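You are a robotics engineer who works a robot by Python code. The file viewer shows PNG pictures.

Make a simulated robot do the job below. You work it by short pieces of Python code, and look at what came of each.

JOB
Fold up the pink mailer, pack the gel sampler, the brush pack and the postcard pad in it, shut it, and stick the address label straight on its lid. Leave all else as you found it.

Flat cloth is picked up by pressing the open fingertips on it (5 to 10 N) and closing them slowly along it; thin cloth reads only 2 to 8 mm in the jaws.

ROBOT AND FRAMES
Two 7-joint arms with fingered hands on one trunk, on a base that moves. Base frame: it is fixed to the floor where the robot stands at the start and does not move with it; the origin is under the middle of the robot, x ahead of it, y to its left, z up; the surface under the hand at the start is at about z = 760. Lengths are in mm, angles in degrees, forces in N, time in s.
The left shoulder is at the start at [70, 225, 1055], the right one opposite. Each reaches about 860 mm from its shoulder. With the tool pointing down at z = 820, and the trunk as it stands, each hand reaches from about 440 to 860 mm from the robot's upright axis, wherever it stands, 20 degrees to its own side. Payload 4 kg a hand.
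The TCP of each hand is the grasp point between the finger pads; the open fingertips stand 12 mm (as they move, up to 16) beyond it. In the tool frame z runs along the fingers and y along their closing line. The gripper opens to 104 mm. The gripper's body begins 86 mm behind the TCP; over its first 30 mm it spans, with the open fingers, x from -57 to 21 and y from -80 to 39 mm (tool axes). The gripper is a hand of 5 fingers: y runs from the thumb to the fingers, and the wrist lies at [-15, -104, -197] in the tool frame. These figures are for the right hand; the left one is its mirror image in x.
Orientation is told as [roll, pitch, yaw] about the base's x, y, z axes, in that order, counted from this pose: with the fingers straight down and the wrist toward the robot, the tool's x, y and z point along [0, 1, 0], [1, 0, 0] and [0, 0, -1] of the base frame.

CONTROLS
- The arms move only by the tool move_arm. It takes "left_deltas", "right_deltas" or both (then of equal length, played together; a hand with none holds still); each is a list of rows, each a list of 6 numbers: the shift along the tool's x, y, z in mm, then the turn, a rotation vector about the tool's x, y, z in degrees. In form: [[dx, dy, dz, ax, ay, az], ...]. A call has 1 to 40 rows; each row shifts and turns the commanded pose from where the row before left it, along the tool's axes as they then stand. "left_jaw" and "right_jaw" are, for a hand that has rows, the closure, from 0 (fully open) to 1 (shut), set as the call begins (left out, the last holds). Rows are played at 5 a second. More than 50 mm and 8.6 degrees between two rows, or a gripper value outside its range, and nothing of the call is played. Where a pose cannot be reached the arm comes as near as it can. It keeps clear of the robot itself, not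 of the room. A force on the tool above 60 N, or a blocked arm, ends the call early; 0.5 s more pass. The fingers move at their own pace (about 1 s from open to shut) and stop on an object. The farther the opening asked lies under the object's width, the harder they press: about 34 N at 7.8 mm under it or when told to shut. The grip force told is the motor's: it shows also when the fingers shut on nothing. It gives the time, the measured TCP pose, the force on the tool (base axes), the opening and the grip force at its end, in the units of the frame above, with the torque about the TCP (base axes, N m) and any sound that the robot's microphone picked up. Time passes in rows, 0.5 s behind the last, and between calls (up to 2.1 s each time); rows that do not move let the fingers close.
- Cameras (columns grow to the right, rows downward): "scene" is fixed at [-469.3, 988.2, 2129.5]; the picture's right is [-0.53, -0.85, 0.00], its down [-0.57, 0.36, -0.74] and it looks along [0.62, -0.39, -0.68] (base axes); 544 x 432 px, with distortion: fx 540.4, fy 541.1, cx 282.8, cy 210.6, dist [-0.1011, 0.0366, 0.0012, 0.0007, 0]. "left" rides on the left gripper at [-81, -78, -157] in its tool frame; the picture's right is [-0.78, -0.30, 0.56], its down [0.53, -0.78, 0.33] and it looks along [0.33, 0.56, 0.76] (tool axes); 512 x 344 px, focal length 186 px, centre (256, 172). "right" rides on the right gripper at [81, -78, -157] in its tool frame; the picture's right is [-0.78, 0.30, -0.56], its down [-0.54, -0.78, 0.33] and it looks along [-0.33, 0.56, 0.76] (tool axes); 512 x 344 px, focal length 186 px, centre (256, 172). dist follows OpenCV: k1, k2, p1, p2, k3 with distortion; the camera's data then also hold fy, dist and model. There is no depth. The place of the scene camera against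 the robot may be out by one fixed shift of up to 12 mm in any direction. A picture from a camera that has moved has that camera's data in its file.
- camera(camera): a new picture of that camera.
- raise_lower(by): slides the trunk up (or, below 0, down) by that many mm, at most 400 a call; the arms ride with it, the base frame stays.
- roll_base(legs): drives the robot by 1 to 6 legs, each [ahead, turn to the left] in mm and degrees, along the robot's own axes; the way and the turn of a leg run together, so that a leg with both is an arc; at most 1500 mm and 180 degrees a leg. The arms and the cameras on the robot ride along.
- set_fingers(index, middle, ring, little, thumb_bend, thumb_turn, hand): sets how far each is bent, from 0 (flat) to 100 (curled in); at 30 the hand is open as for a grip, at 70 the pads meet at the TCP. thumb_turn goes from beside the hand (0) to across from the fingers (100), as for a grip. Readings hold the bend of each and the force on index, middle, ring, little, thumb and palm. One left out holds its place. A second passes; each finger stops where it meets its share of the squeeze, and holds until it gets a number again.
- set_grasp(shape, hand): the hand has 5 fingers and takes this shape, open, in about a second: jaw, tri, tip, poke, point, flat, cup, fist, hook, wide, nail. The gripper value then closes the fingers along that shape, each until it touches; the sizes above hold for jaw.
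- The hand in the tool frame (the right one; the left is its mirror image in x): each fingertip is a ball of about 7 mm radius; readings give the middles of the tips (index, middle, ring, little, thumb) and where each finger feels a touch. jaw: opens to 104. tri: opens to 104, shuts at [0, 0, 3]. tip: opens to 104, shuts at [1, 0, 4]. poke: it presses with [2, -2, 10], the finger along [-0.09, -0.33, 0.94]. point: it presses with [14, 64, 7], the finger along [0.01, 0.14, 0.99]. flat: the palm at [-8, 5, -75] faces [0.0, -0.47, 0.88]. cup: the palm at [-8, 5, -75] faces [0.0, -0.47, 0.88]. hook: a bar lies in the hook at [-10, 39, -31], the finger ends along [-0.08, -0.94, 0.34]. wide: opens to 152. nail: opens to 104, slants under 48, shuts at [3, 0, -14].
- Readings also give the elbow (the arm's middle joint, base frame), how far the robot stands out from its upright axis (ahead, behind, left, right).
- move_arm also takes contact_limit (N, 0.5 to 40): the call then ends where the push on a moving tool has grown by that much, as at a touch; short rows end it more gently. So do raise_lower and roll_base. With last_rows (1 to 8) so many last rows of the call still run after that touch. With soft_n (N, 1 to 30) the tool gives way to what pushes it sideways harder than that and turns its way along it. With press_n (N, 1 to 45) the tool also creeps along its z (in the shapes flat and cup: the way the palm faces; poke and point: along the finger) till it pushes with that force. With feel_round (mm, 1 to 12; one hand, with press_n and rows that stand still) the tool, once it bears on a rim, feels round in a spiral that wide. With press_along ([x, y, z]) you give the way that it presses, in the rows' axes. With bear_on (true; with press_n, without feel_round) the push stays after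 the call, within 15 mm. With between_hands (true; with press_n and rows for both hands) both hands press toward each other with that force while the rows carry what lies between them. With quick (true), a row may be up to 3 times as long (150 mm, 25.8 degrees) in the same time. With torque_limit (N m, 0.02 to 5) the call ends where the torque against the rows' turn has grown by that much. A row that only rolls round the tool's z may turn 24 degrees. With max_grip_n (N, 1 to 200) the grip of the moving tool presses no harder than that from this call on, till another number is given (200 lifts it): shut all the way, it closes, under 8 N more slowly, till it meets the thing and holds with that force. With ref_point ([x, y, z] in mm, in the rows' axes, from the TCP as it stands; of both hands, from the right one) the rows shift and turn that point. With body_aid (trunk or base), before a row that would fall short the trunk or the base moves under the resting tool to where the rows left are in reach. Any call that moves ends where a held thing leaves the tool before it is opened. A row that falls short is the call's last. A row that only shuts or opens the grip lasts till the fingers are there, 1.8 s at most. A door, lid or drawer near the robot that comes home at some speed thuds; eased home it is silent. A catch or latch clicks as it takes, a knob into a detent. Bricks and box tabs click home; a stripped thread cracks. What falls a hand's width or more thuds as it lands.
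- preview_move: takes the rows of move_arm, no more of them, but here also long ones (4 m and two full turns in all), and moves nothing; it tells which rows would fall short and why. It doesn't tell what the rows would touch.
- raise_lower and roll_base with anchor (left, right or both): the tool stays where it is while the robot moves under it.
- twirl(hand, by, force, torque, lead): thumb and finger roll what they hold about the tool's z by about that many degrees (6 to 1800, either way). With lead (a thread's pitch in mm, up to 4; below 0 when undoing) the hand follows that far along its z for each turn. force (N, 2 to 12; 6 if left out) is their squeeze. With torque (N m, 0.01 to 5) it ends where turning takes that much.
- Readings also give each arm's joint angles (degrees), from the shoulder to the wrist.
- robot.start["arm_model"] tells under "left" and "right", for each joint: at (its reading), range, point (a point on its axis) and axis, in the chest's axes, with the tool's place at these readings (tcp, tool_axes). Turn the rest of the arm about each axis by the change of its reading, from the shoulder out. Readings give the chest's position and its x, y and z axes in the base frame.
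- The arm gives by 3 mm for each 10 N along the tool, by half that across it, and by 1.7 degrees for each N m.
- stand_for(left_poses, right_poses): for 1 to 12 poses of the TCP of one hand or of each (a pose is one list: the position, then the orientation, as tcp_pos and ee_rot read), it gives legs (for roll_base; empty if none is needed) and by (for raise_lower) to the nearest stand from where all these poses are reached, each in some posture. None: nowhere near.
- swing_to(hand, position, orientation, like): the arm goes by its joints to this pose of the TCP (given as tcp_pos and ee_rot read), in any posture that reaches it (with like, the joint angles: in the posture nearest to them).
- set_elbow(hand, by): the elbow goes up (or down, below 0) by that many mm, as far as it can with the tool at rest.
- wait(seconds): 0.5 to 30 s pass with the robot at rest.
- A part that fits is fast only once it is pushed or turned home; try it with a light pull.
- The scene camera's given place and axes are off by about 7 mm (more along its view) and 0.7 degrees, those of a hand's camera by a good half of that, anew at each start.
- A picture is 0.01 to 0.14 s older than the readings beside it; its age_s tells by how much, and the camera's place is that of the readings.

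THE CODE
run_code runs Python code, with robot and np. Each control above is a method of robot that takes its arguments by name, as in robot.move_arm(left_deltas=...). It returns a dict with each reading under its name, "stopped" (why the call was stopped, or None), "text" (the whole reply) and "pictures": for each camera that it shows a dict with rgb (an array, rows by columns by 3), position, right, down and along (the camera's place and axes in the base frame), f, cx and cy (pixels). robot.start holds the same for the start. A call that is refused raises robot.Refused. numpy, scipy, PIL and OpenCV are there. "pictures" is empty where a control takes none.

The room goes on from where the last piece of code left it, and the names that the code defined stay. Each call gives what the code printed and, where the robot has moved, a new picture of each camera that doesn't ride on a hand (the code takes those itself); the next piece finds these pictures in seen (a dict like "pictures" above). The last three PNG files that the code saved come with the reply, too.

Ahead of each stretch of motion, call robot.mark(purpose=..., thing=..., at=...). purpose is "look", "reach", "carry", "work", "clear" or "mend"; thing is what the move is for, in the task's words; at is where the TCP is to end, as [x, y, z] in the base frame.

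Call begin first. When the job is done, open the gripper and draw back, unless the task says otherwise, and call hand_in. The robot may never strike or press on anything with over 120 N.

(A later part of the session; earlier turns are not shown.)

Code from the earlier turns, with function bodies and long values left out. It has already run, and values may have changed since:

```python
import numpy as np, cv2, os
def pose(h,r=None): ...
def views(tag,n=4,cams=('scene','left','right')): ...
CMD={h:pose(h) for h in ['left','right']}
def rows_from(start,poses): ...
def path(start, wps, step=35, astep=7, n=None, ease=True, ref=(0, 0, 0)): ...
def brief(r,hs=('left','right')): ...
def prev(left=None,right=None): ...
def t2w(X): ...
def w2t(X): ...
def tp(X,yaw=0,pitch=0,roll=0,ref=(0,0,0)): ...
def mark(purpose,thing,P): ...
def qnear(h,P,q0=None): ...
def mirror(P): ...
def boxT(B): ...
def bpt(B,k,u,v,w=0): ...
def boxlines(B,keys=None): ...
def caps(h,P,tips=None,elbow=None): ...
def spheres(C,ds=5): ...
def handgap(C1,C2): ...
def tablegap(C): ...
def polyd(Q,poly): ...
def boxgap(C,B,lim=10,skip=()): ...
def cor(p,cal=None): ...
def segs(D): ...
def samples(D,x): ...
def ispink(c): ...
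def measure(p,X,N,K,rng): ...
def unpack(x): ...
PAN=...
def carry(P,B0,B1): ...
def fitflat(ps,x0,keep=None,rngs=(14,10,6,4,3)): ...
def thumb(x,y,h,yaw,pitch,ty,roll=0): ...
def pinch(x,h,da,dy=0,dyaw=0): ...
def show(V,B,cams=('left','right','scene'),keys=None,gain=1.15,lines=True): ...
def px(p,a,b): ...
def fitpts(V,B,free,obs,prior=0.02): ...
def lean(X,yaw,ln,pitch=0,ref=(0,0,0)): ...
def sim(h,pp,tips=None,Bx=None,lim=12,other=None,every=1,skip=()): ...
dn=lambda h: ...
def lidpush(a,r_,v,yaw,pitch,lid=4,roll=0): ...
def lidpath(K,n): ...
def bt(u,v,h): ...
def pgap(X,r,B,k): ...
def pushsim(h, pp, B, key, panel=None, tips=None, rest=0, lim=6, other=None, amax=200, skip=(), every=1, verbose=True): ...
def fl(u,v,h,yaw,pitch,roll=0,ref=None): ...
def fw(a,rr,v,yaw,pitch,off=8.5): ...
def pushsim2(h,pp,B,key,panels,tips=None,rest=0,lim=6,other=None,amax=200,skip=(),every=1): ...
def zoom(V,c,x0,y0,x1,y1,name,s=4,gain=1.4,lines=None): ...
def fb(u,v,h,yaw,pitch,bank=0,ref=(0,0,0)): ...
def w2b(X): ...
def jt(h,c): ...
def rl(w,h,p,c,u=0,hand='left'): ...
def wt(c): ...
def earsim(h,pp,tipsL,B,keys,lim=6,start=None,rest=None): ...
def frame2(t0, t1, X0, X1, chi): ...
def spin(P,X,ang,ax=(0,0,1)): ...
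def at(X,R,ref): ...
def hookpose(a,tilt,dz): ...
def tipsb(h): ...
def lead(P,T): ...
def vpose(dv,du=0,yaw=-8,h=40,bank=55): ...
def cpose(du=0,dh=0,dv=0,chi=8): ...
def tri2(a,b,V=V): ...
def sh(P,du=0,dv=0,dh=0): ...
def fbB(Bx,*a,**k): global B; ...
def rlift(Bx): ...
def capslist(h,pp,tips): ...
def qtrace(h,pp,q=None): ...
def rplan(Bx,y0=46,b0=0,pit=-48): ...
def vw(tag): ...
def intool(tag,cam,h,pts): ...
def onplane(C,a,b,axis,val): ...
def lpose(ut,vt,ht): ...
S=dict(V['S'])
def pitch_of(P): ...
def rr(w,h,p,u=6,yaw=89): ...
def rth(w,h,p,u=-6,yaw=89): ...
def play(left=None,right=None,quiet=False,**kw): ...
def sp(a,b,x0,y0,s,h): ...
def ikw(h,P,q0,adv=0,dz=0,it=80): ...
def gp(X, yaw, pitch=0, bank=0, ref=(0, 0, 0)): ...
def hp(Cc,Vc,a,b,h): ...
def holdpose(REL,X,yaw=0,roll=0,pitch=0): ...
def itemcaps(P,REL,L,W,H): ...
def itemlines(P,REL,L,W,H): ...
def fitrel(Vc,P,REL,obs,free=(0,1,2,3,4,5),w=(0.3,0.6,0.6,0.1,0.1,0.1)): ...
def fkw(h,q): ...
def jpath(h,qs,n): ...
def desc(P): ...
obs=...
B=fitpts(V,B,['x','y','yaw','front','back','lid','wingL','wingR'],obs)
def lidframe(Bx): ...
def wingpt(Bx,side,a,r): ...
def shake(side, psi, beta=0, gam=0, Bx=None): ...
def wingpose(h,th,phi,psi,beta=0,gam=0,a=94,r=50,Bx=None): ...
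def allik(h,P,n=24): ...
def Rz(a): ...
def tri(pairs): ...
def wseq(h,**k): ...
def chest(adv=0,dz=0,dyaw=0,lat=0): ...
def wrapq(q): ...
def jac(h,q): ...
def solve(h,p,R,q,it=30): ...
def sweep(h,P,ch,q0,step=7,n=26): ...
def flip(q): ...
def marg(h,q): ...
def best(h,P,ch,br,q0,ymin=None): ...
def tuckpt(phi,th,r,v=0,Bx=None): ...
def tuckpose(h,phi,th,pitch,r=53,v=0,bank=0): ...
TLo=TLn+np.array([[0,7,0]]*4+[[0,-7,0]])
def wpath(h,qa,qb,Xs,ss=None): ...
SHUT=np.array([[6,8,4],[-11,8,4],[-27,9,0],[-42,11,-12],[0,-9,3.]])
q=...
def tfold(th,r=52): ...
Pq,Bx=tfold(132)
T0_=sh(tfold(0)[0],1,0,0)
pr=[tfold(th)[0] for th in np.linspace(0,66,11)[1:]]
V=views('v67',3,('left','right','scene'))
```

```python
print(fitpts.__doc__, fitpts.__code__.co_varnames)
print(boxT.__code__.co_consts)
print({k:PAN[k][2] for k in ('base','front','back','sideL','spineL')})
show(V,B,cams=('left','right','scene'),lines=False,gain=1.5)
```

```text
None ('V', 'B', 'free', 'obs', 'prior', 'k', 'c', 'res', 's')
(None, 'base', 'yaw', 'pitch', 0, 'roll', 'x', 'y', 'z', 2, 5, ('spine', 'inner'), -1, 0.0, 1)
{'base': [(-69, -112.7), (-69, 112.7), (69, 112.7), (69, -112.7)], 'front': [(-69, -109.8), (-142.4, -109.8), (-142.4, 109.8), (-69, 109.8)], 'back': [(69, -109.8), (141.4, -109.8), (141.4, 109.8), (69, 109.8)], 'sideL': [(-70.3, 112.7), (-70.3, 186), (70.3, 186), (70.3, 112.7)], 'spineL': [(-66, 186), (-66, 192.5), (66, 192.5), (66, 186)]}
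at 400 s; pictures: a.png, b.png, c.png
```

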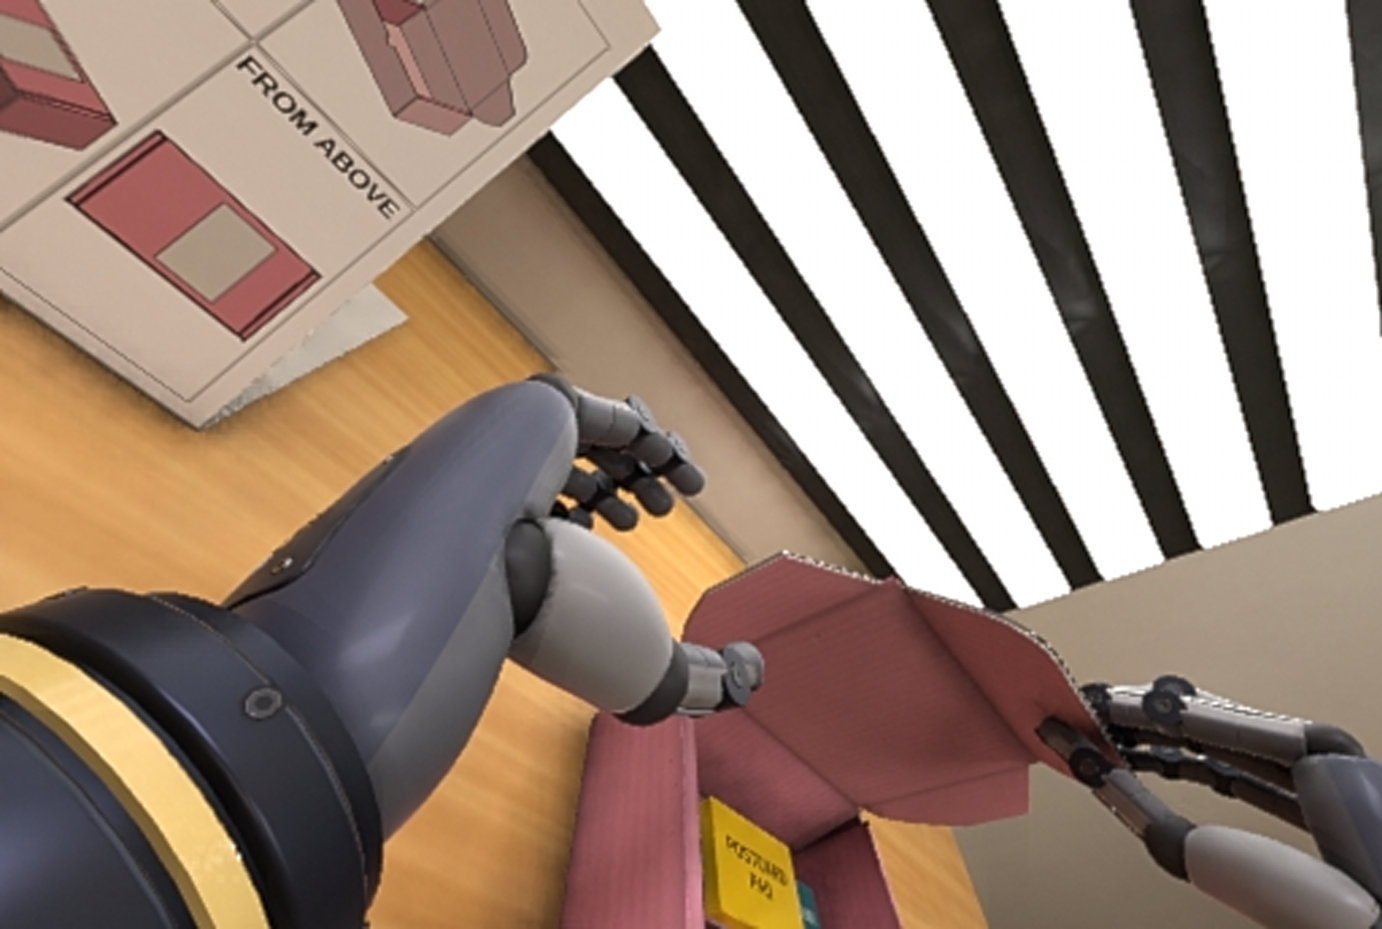

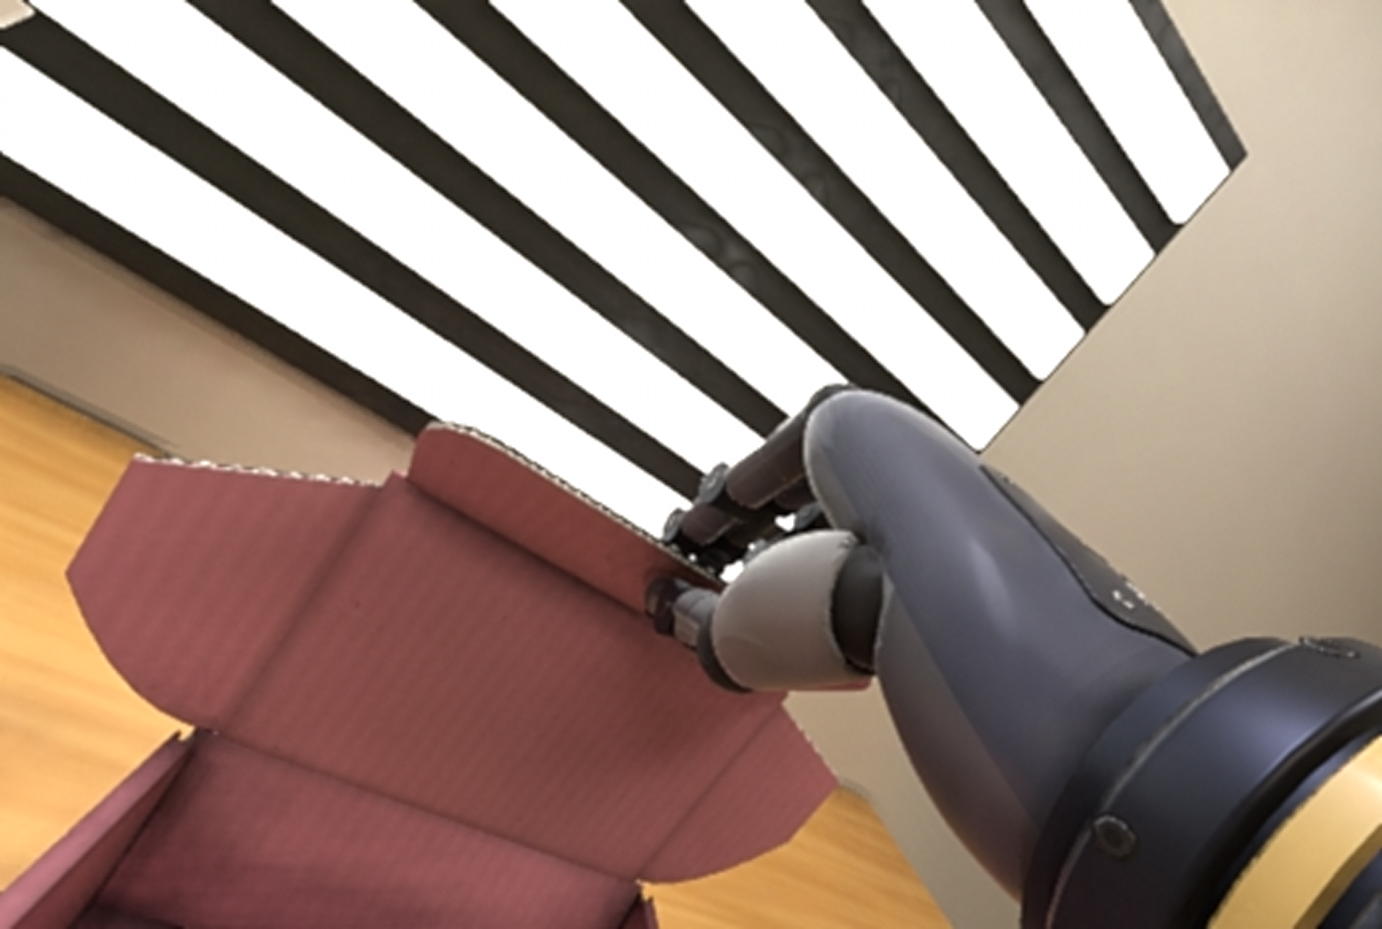

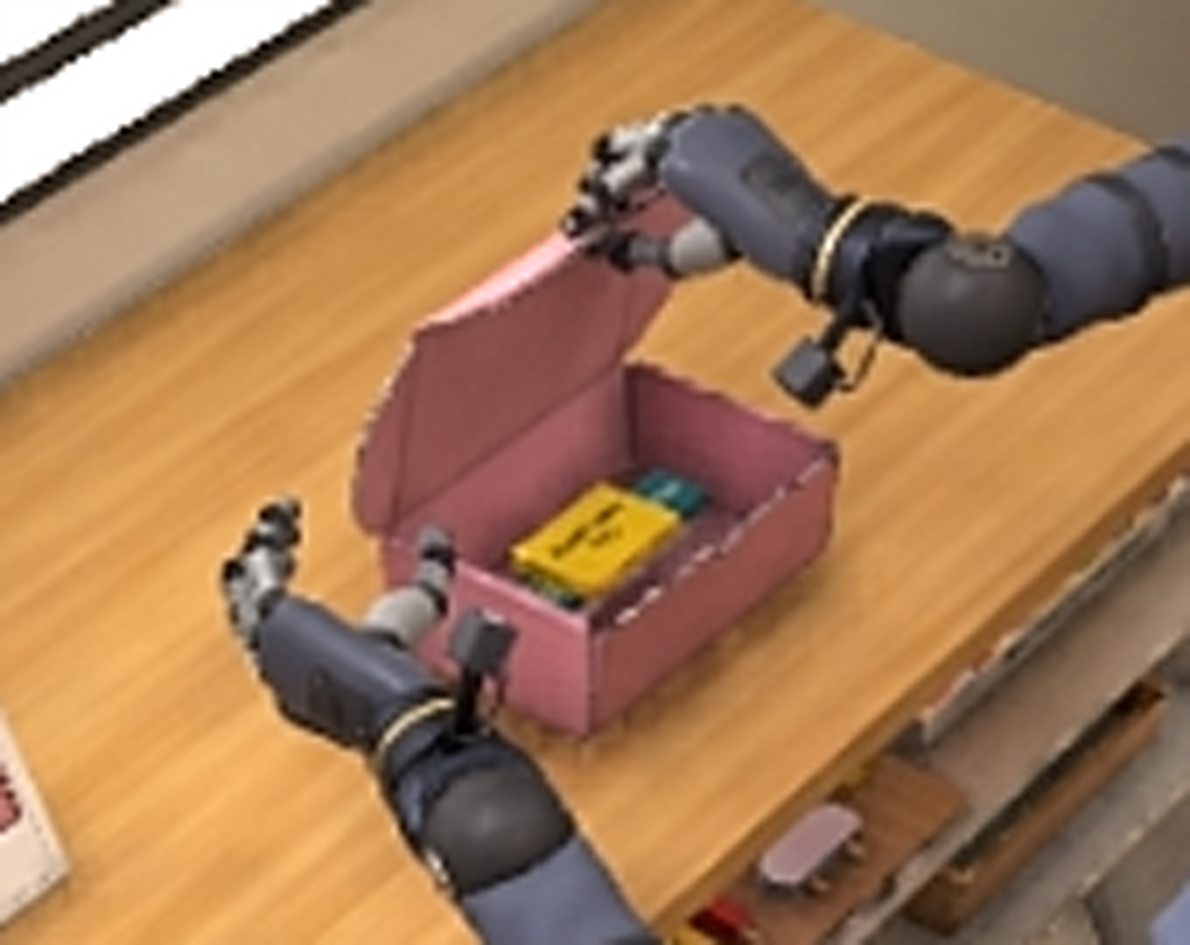

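```python
T_=boxT(B); print(type(T_), T_['lid'])
import dis
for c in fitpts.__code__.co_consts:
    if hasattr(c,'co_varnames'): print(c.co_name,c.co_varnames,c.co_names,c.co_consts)
print(obs if 'obs' in globals() else '')
```

```text
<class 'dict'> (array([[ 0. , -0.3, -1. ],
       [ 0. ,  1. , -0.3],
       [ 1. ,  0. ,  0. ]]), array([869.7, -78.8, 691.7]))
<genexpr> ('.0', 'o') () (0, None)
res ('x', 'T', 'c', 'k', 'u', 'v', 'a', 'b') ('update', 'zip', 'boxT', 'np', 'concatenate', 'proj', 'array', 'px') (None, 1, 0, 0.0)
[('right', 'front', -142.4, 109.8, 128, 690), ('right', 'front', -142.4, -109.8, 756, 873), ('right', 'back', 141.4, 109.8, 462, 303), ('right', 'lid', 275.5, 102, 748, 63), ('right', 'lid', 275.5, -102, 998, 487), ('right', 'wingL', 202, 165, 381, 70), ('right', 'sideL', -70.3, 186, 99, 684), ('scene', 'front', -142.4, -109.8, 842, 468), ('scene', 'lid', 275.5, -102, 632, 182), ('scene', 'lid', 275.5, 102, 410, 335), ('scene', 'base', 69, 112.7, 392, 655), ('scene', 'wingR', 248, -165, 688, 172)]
at 400 s; pictures: none, as the robot has not moved
```

```python
obs=[('right','wingL',248,165,136,457),('right','wingL',202,165,66,574),('right','lid',275.5,102,397,473),('right','back',141.4,109.8,196,728),
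('right','wingR',248,-165,838,781),('right','wingR',202,-165,790,843),('right','back',141.4,-109.8,638,884),('right','tuck',342.5,79,450,426),
('left','wingL',248,165,783,552),('left','lid',275.5,102,893,578),('left','wingR',248,-165,1029,813),('left','back',141.4,-109.8,860,812),
('scene','front',-142.4,-109.8,836,445),('scene','base',-69,-112.7,829,545),('scene','base',-69,112.7,588,737),('scene','front',-142.4,109.8,597,632),('scene','lid',275.5,102,415,328)]
B1=dict(tfold(60)[1])
o=fitpts(V,B1,['x','y','z','yaw','pitch','lid','tuck','wingL','wingR'],obs)
print(o if o is not None else B1)
```

```text
{'x': 127.0, 'y': -75.3, 'z': 8.0, 'yaw': -1.8, 'pitch': 5.5, 'lid': 16.8, 'tuck': 45.4, 'wingL': 19.4, 'wingR': 2.1} res [-0.5, -0.5, -0.0, -1.0, -1.2, -0.9, 0.5, -0.6, 1.8, 0.2, 0.0, -0.0, 1.8, 1.2, 15.9, 1.1, -0.6, 1.5, -2.2, -0.7, -0.8, -0.5, -0.8, -0.7, 1.0, 0.3, 0.4, 0.4, 0.2, 0.1, 0.7, -0.3, -0.3, 0.6]
{'x': np.float64(126.99395621834648), 'y': np.float64(-75.3000322613962), 'z': np.float64(7.967048073488724), 'yaw': np.float64(-1.8212415551920798), 'back': 82.3, 'lid': np.float64(16.808397241079835), 'wingL': np.float64(19.42960136358519), 'earBL': 90, 'earBR': 90, 'front': 85.5, 'earFL': 90, 'sideL': np.float64(89.48614479049189), 'rollL': 180, 'earFR': 90, 'wingR': np.float64(2.1197110562018286), 'roll': 0, 'pitch': np.float64(5.528868296106649), 'sideR': 90, 'rollR': 180, 'tuck': np.float64(45.41411832626571)}
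at 400 s; pictures: none, as the robot has not moved
```

```python
print(S['right_wrist_torque'])
def tfold(th,r=52,lean=0):
    t=np.radians(th); phi=lean-np.degrees(np.arctan2(r*np.sin(t),134+r*np.cos(t))); pit=-50.5-24*(th-66)/66
    Bx=dict(B); Bx['lid']=phi+90-B['back']; Bx['tuck']=th
    return tuckpose('right',phi,th,pit,r=r),Bx
Pq,Bx=tfold(132); print(desc(Pq),boxgap(caps('right',Pq,SHUT),Bx,30))
pr=[tfold(th,lean=l)[0] for th,l in ((65,11),(65,8.5),(66,6),(68,4),(71,2.5),(76,1),(82,0),(88,0),(95,0))]
print([np.round(w2t(p[0])).tolist() for p in [CMD['right']]+pr])
mark('work','mailer tuck flap',pr[-1])
r=play(None,pr); print(S['right_wrist_torque'])
V=views('v68',3,('left','right','scene'))
show(V,tfold(95)[1],cams=('left','right','scene'),lines=True)
```

```text
[-0.07, -0.03, 0.02]
([202, -76, 180], 'z', [0.96, 0.01, -0.27], 'yawY 1') tuck/f1:-3.4 tuck/f0:-3.4 tuck/thumb:-3.1 tuck/f2:-0.2 tuck/f3:8.5
[[170.0, -77.0, 234.0], [172.0, -77.0, 235.0], [179.0, -77.0, 236.0], [186.0, -77.0, 236.0], [191.0, -76.0, 235.0], [196.0, -76.0, 233.0], [200.0, -76.0, 230.0], [202.0, -76.0, 225.0], [202.0, -76.0, 220.0], [202.0, -76.0, 214.0]]
t 401.9 stopped None
  left tcp [765.2 105.8 923.6] T [158.  130.9 163.3] err [-1.5  2.  -0.4] 0.3 F [0.  0.1 0.2] w 60.7 ff [0.1, 0.0, 0.1, 0.0, 0.1, 0.0] q [18, 22, -20, 95, 44, -15, 74]
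  right tcp [867.8 -79.4 977.5] T [201.2 -76.3 217.2] err [-1.1  0.   3.6] 0.3 F [ 0.9 -1.8  4.9] w 0.0 ff [5.0, 3.6, 2.7, 0.0, 6.2, 0.0] q [68, 31, -89, 98, -32, -69, 101]
   right_touch [[6.5, 0.0, 6.3], [-10.6, 0.3, 5.1], [-27.5, -1.1, 1.9], None, [-0.3, -3.2, 1.6]]
   right joints allow a turn about the tool's z of [150.0, -330.0]
[-0.07, -0.06, -0.03]
at 402 s; pictures: scene, a.png, b.png, c.png
```

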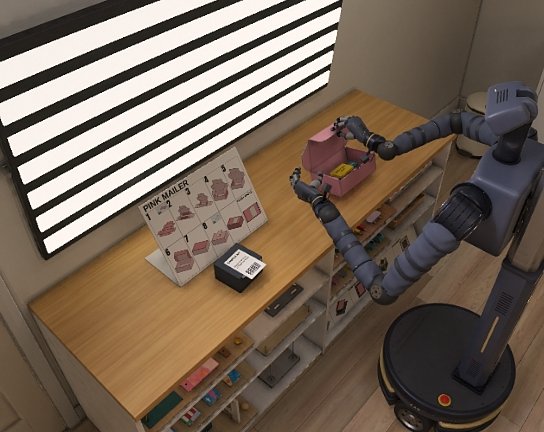

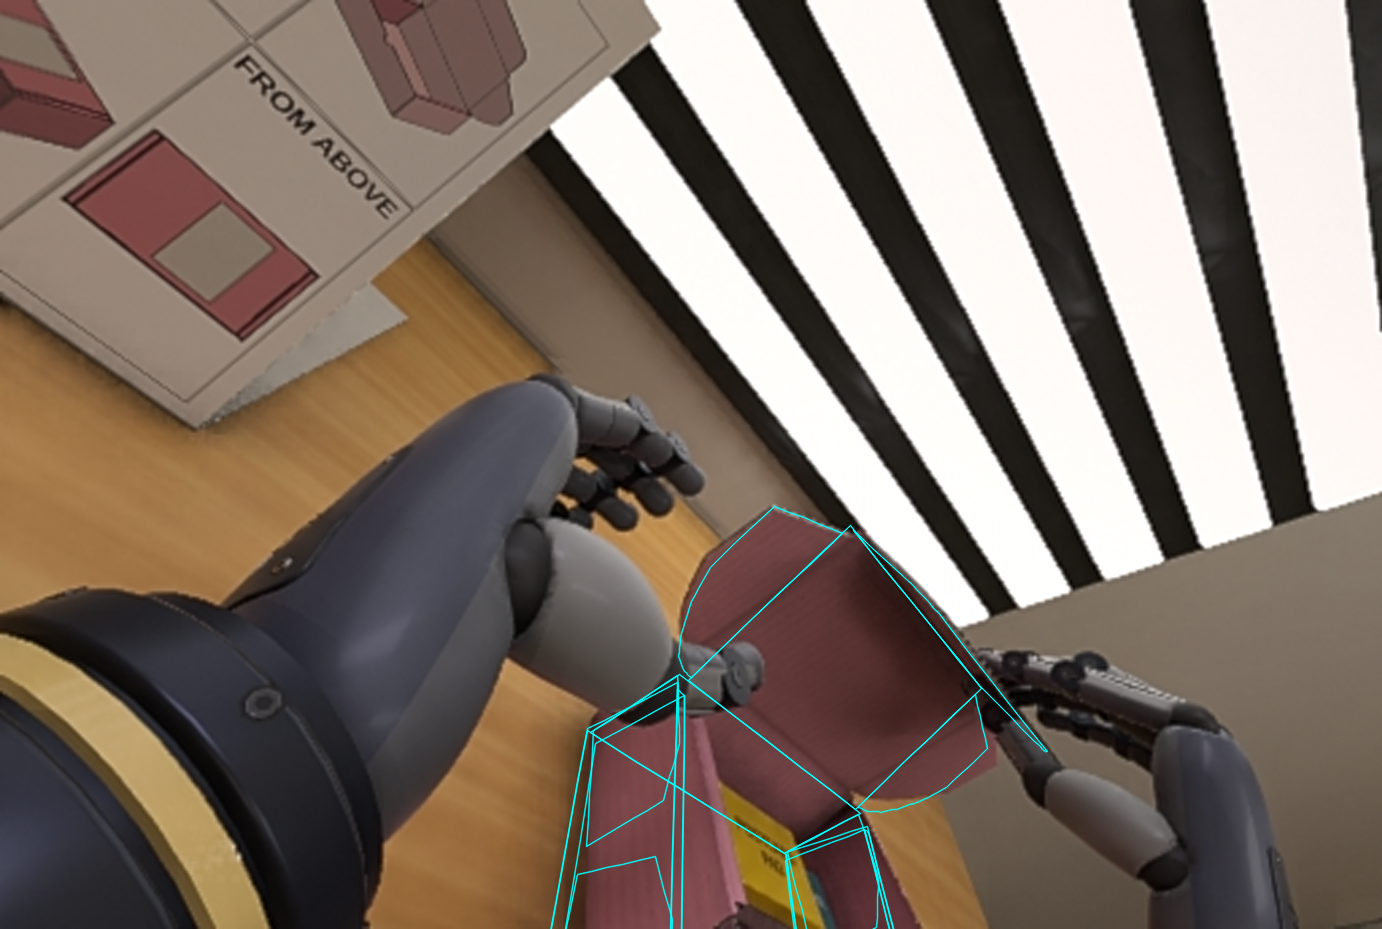

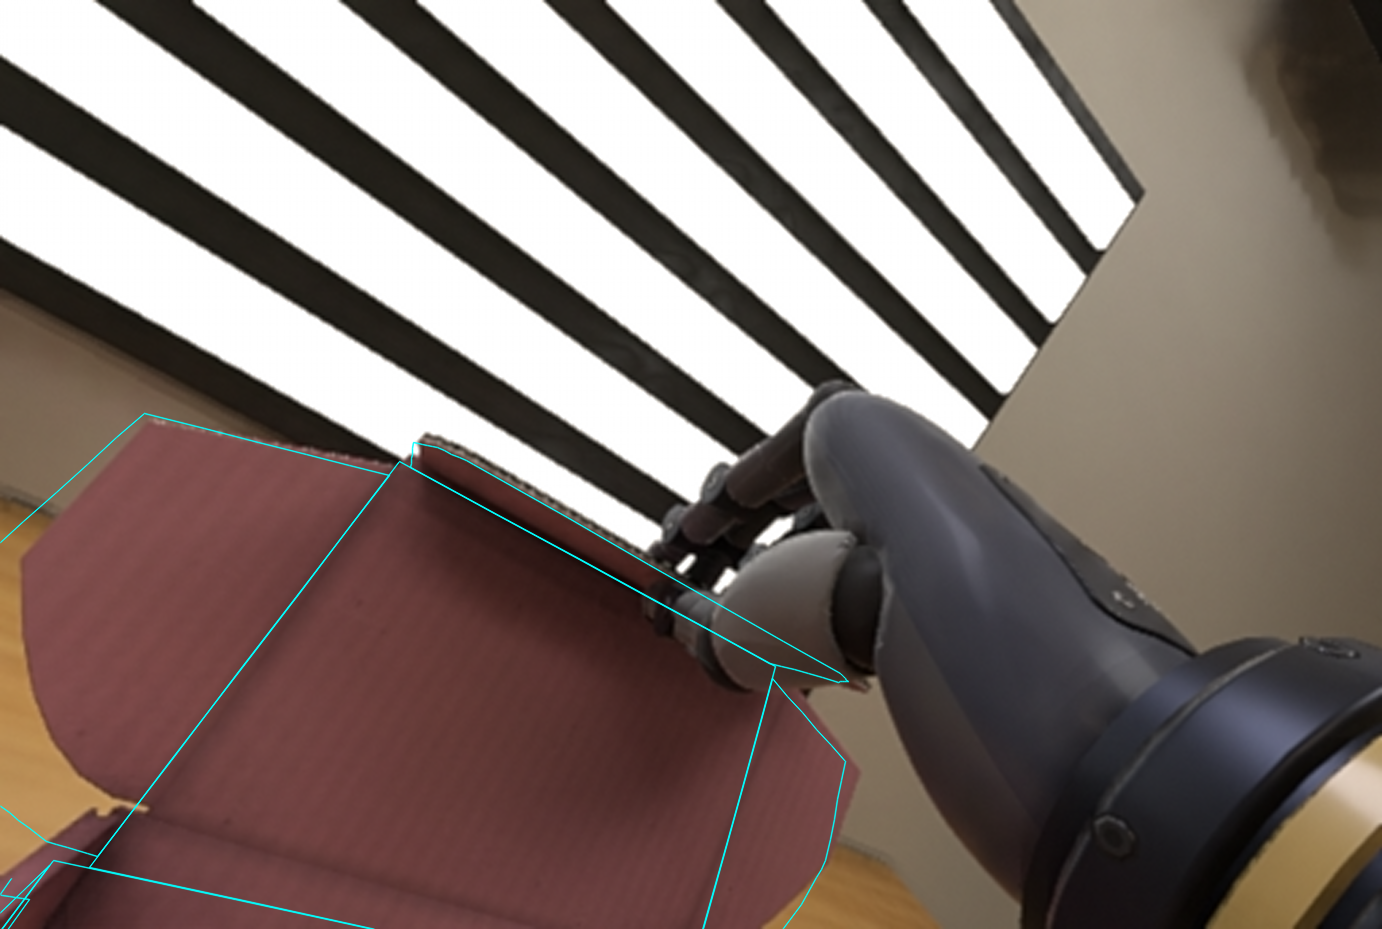

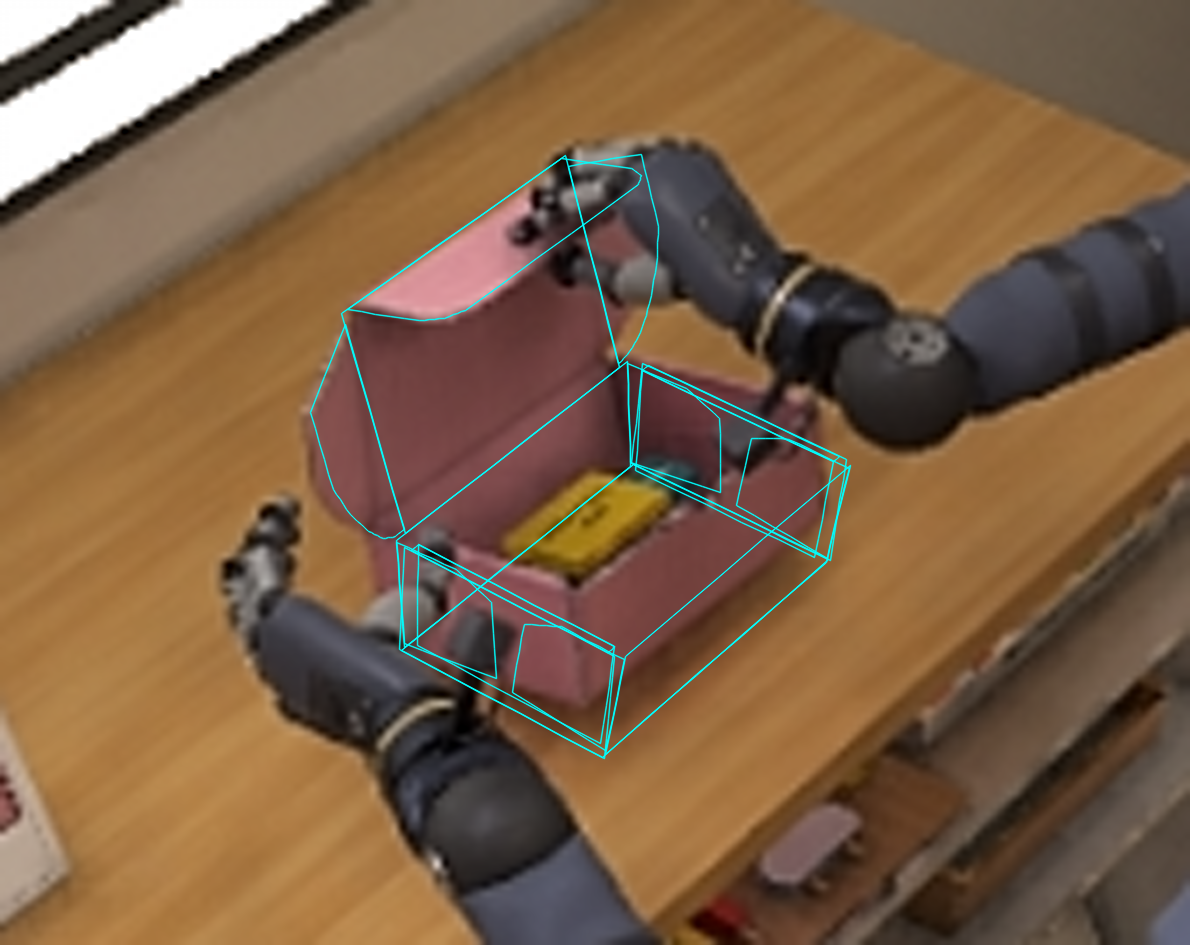

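```python
obs=[('right','wingL',248,165,150,417),('right','wingL',202,165,20,562),('right','lid',275.5,102,410,455),('right','back',141.4,109.8,113,808),
('right','wingR',248,-165,860,772),
('left','wingL',248,165,776,506),('left','lid',275.5,102,853,528),('left','wingR',248,-165,996,765),('left','back',141.4,-109.8,853,797),
('scene','base',-69,112.7,582,706),('scene','front',-142.4,109.8,580,593),('scene','lid',275.5,102,350,312),('scene','wingL',248,165,305,410)]
B2_=dict(B1); B2_['tuck']=85
o=fitpts(V,B2_,['x','y','z','yaw','pitch','lid','wingL','wingR'],obs)
B2_=o
for th in (75,85,95):
    B2_['tuck']=th; T_=boxT(B2_); Rr,tt=T_['tuck']; print(th,w2t(Rr@np.array([275.5+52,0,0])+tt))
Pp=pose('right'); print(w2t(Pp[0]+Pp[1]@np.array([0,-1.5,3.5])))
B2_['tuck']=85
print(boxgap(caps('right',Pp,SHUT),B2_,40))
show(V,B2_,cams=('left','right','scene'))
```

```text
{'x': 129.5, 'y': -72.7, 'z': 18.2, 'yaw': -2.4, 'pitch': 14.0, 'lid': 11.7, 'wingL': 21.1, 'wingR': -0.4} res [0.2, 0.7, 0.1, -1.6, -0.8, 0.4, -0.2, 0.1, 0.6, 0.0, -0.5, 0.8, 1.8, -0.2, 0.3, -1.2, -0.6, 0.0, -0.2, 0.3, -0.4, -0.2, -0.2, -0.6, 0.9, 0.2]
75 [199.3 -75.6 222.9]
85 [196.2 -75.5 214.4]
95 [194.7 -75.4 205.5]
[203.6 -76.3 214.2]
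lid/f1:35.7 lid/f0:36.5 lid/f2:38.9 tuck/thumb:-1.8 tuck/f0:1.6 tuck/f1:1.8 tuck/f2:3.9 tuck/f3:8.8 tuck/thenar:27 tuck/f0p:28.3 tuck/f1p:30.5 tuck/f2p:31.3 tuck/f3p:32.4
at 402 s; pictures: a.png, b.png, c.png
```

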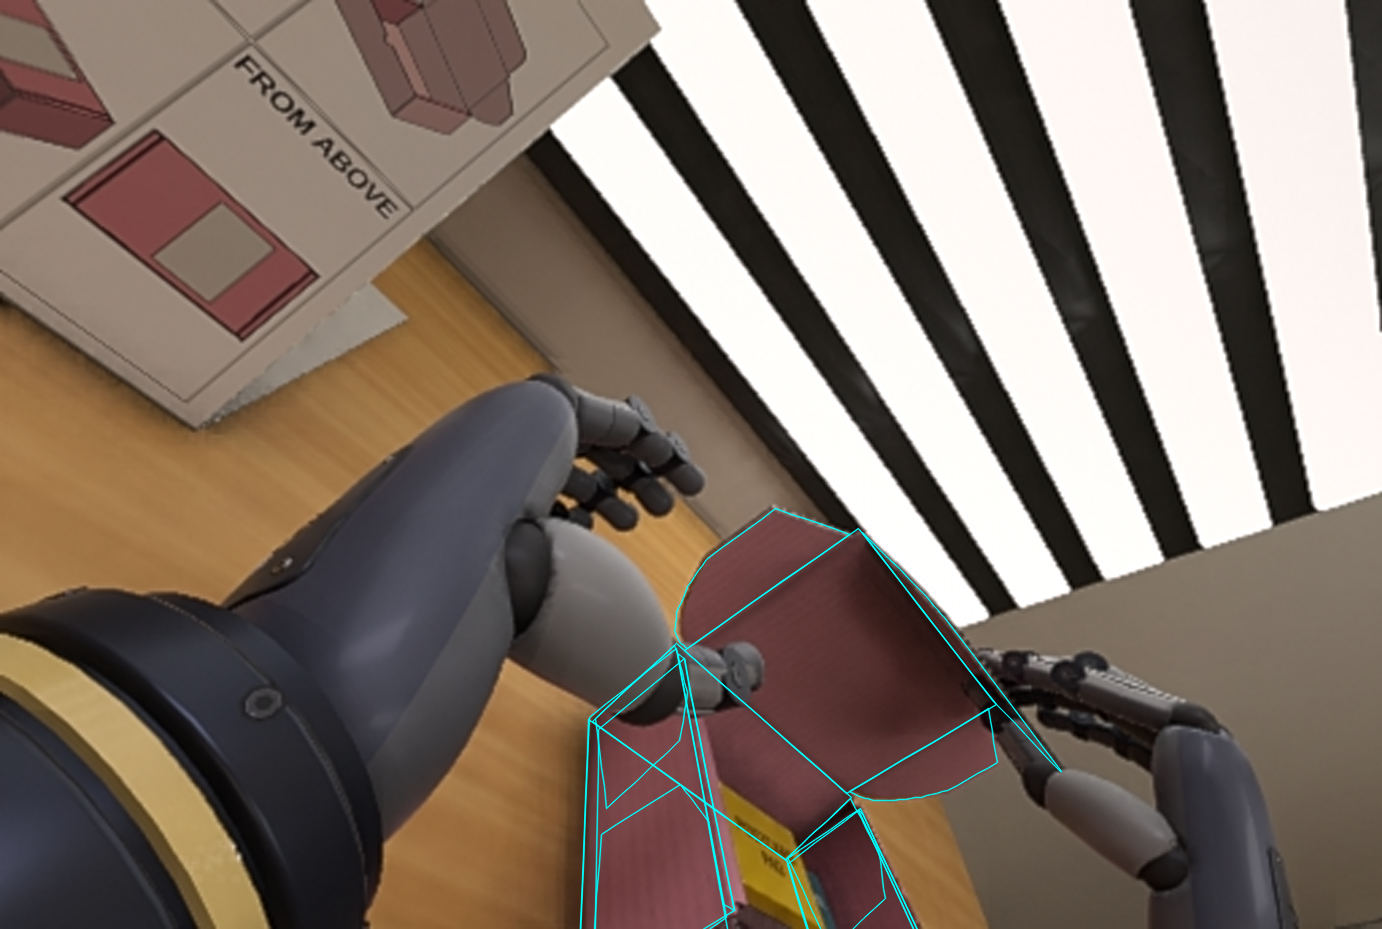

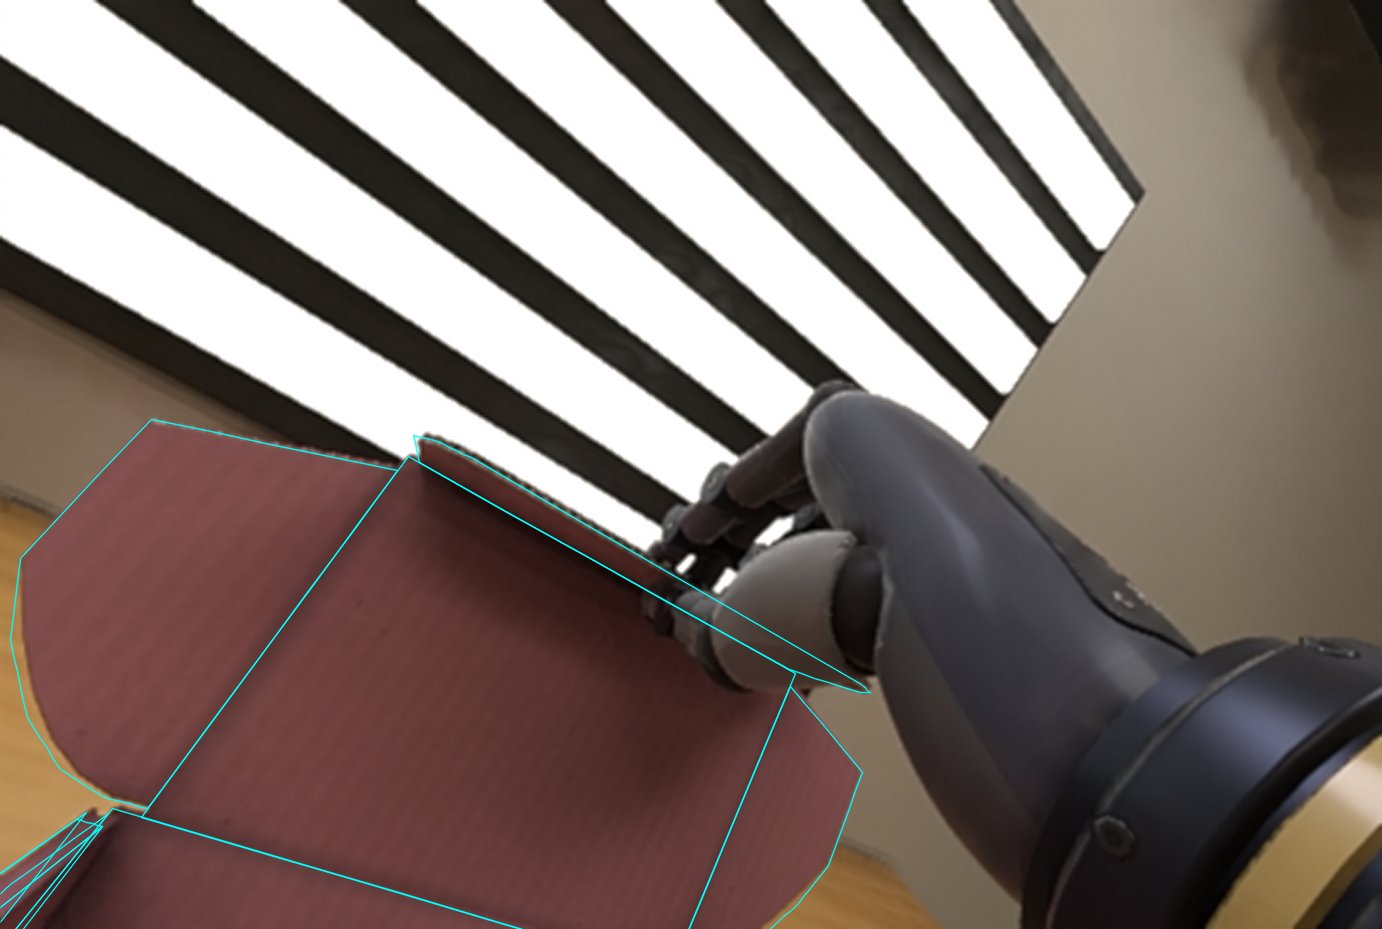

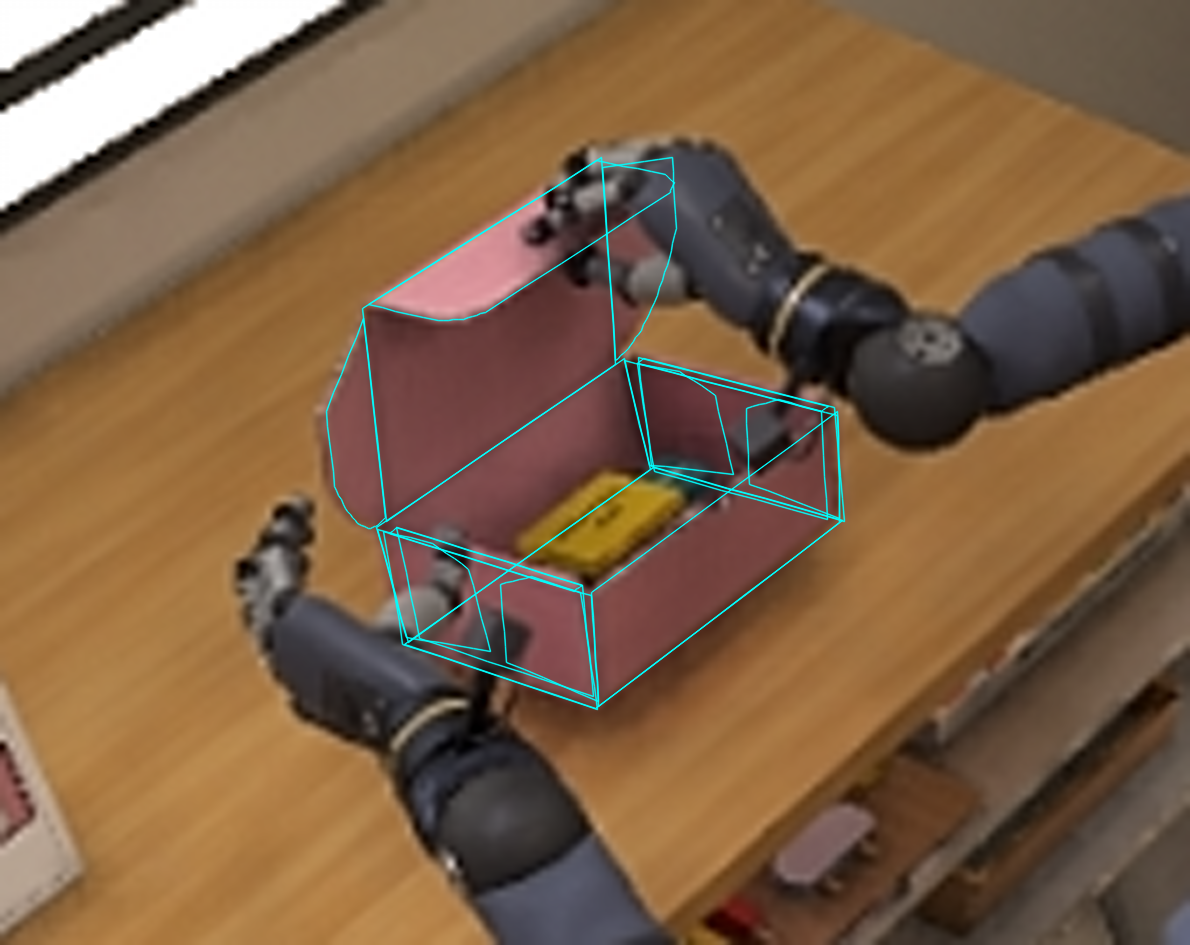

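```python
Bn=dict(B); Bn.update(x=127.5,y=-73.5,yaw=-2.3,wingL=20,wingR=0)
def chain(u,h,r=45):
    du=79-u; dh=h-73; rho=np.hypot(du,dh)
    th=np.degrees(np.arccos((rho**2-134**2-r**2)/(2*134*r))); t=np.radians(th)
    phi=np.degrees(np.arctan2(du,dh)-np.arctan2(r*np.sin(t),134+r*np.cos(t))); return phi,th
r0=CMD['right']; print(w2b(r0[0]+r0[1]@np.array([0,0,3])),pitch_of(r0))
wp=[fb(u,0,h,0,pt,0,ref=(0,0,3)) for u,h,pt in ((58,209,-64),(44,203,-68),(33,195,-72))]
for (u,h),P_ in zip(((58,209),(44,203),(33,195)),wp):
    phi,th=chain(u,h+3); Bx=dict(Bn); Bx['lid']=phi+7.7; Bx['tuck']=th
    print(round(phi),round(th),boxgap(caps('right',P_,SHUT),Bx,40))
pr=path(r0,wp,n=10)
mark('mend','mailer tuck flap',pr[-1])
r=play(None,pr); print(S['right_wrist_torque'])
V=views('v69',3,('left','right','scene'))
show(V,Bx,cams=('left','right','scene'),lines=True)
```

```text
[ 78.7   0.  212.2] 61.045454545454554
-10 91 lid/f1:34.6 lid/f0:35.4 lid/f2:37.6 tuck/f0:-4.8 tuck/f1:-4.7 tuck/f2:-2.4 tuck/f3:3.1 tuck/thumb:4.1 tuck/f0p:23.4 tuck/f1p:25.5 tuck/f2p:26.3 tuck/f3p:27.9 tuck/thenar:28.2
-4 95 lid/f1:34.3 lid/f0:35.2 lid/f2:37 tuck/f1:-5.1 tuck/f0:-5 tuck/f2:-2.6 tuck/thumb:1.8 tuck/f3:3.9 tuck/f0p:25.7 tuck/f1p:27.6 tuck/thenar:28 tuck/f2p:28.5 tuck/f3p:29.9
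1 101 lid/f1:33.8 lid/f0:34.6 lid/f2:36.4 tuck/f1:-5.5 tuck/f0:-5.3 tuck/f2:-2.8 tuck/thumb:-0.8 tuck/f3:4.7 tuck/f0p:28.1 tuck/thenar:28.2 tuck/f1p:29.7 tuck/f2p:30.7 tuck/f3p:32.4
t 404.4 stopped None
  left tcp [765.3 104.5 923.7] T [157.7 129.7 163.4] err [-1.7  0.7 -0.3] 0.3 F [ 0.4 -0.1 -0.2] w 60.7 ff [0.1, 0.1, 0.1, 0.1, 0.0, 0.0] q [18, 22, -20, 95, 44, -15, 74]
  right tcp [820.9 -93.6 963.2] T [152.2 -76.  202.9] err [-4.2  0.8  7. ] 1.2 F [-1.   0.8  9.4] w 0.0 ff [7.3, 8.5, 4.2, 0.0, 9.8, 0.0] q [62, 32, -93, 101, -52, -78, 108]
   right_touch [[7.2, 1.8, 7.1], [-14.2, 3.3, 10.1], [-29.5, -0.7, 4.0], None, [1.0, -11.0, -12.8]]
   right joints allow a turn about the tool's z of [140.0, -120.0]
[-0.11, -0.39, -0.03]
at 404 s; pictures: scene, a.png, b.png, c.png
```

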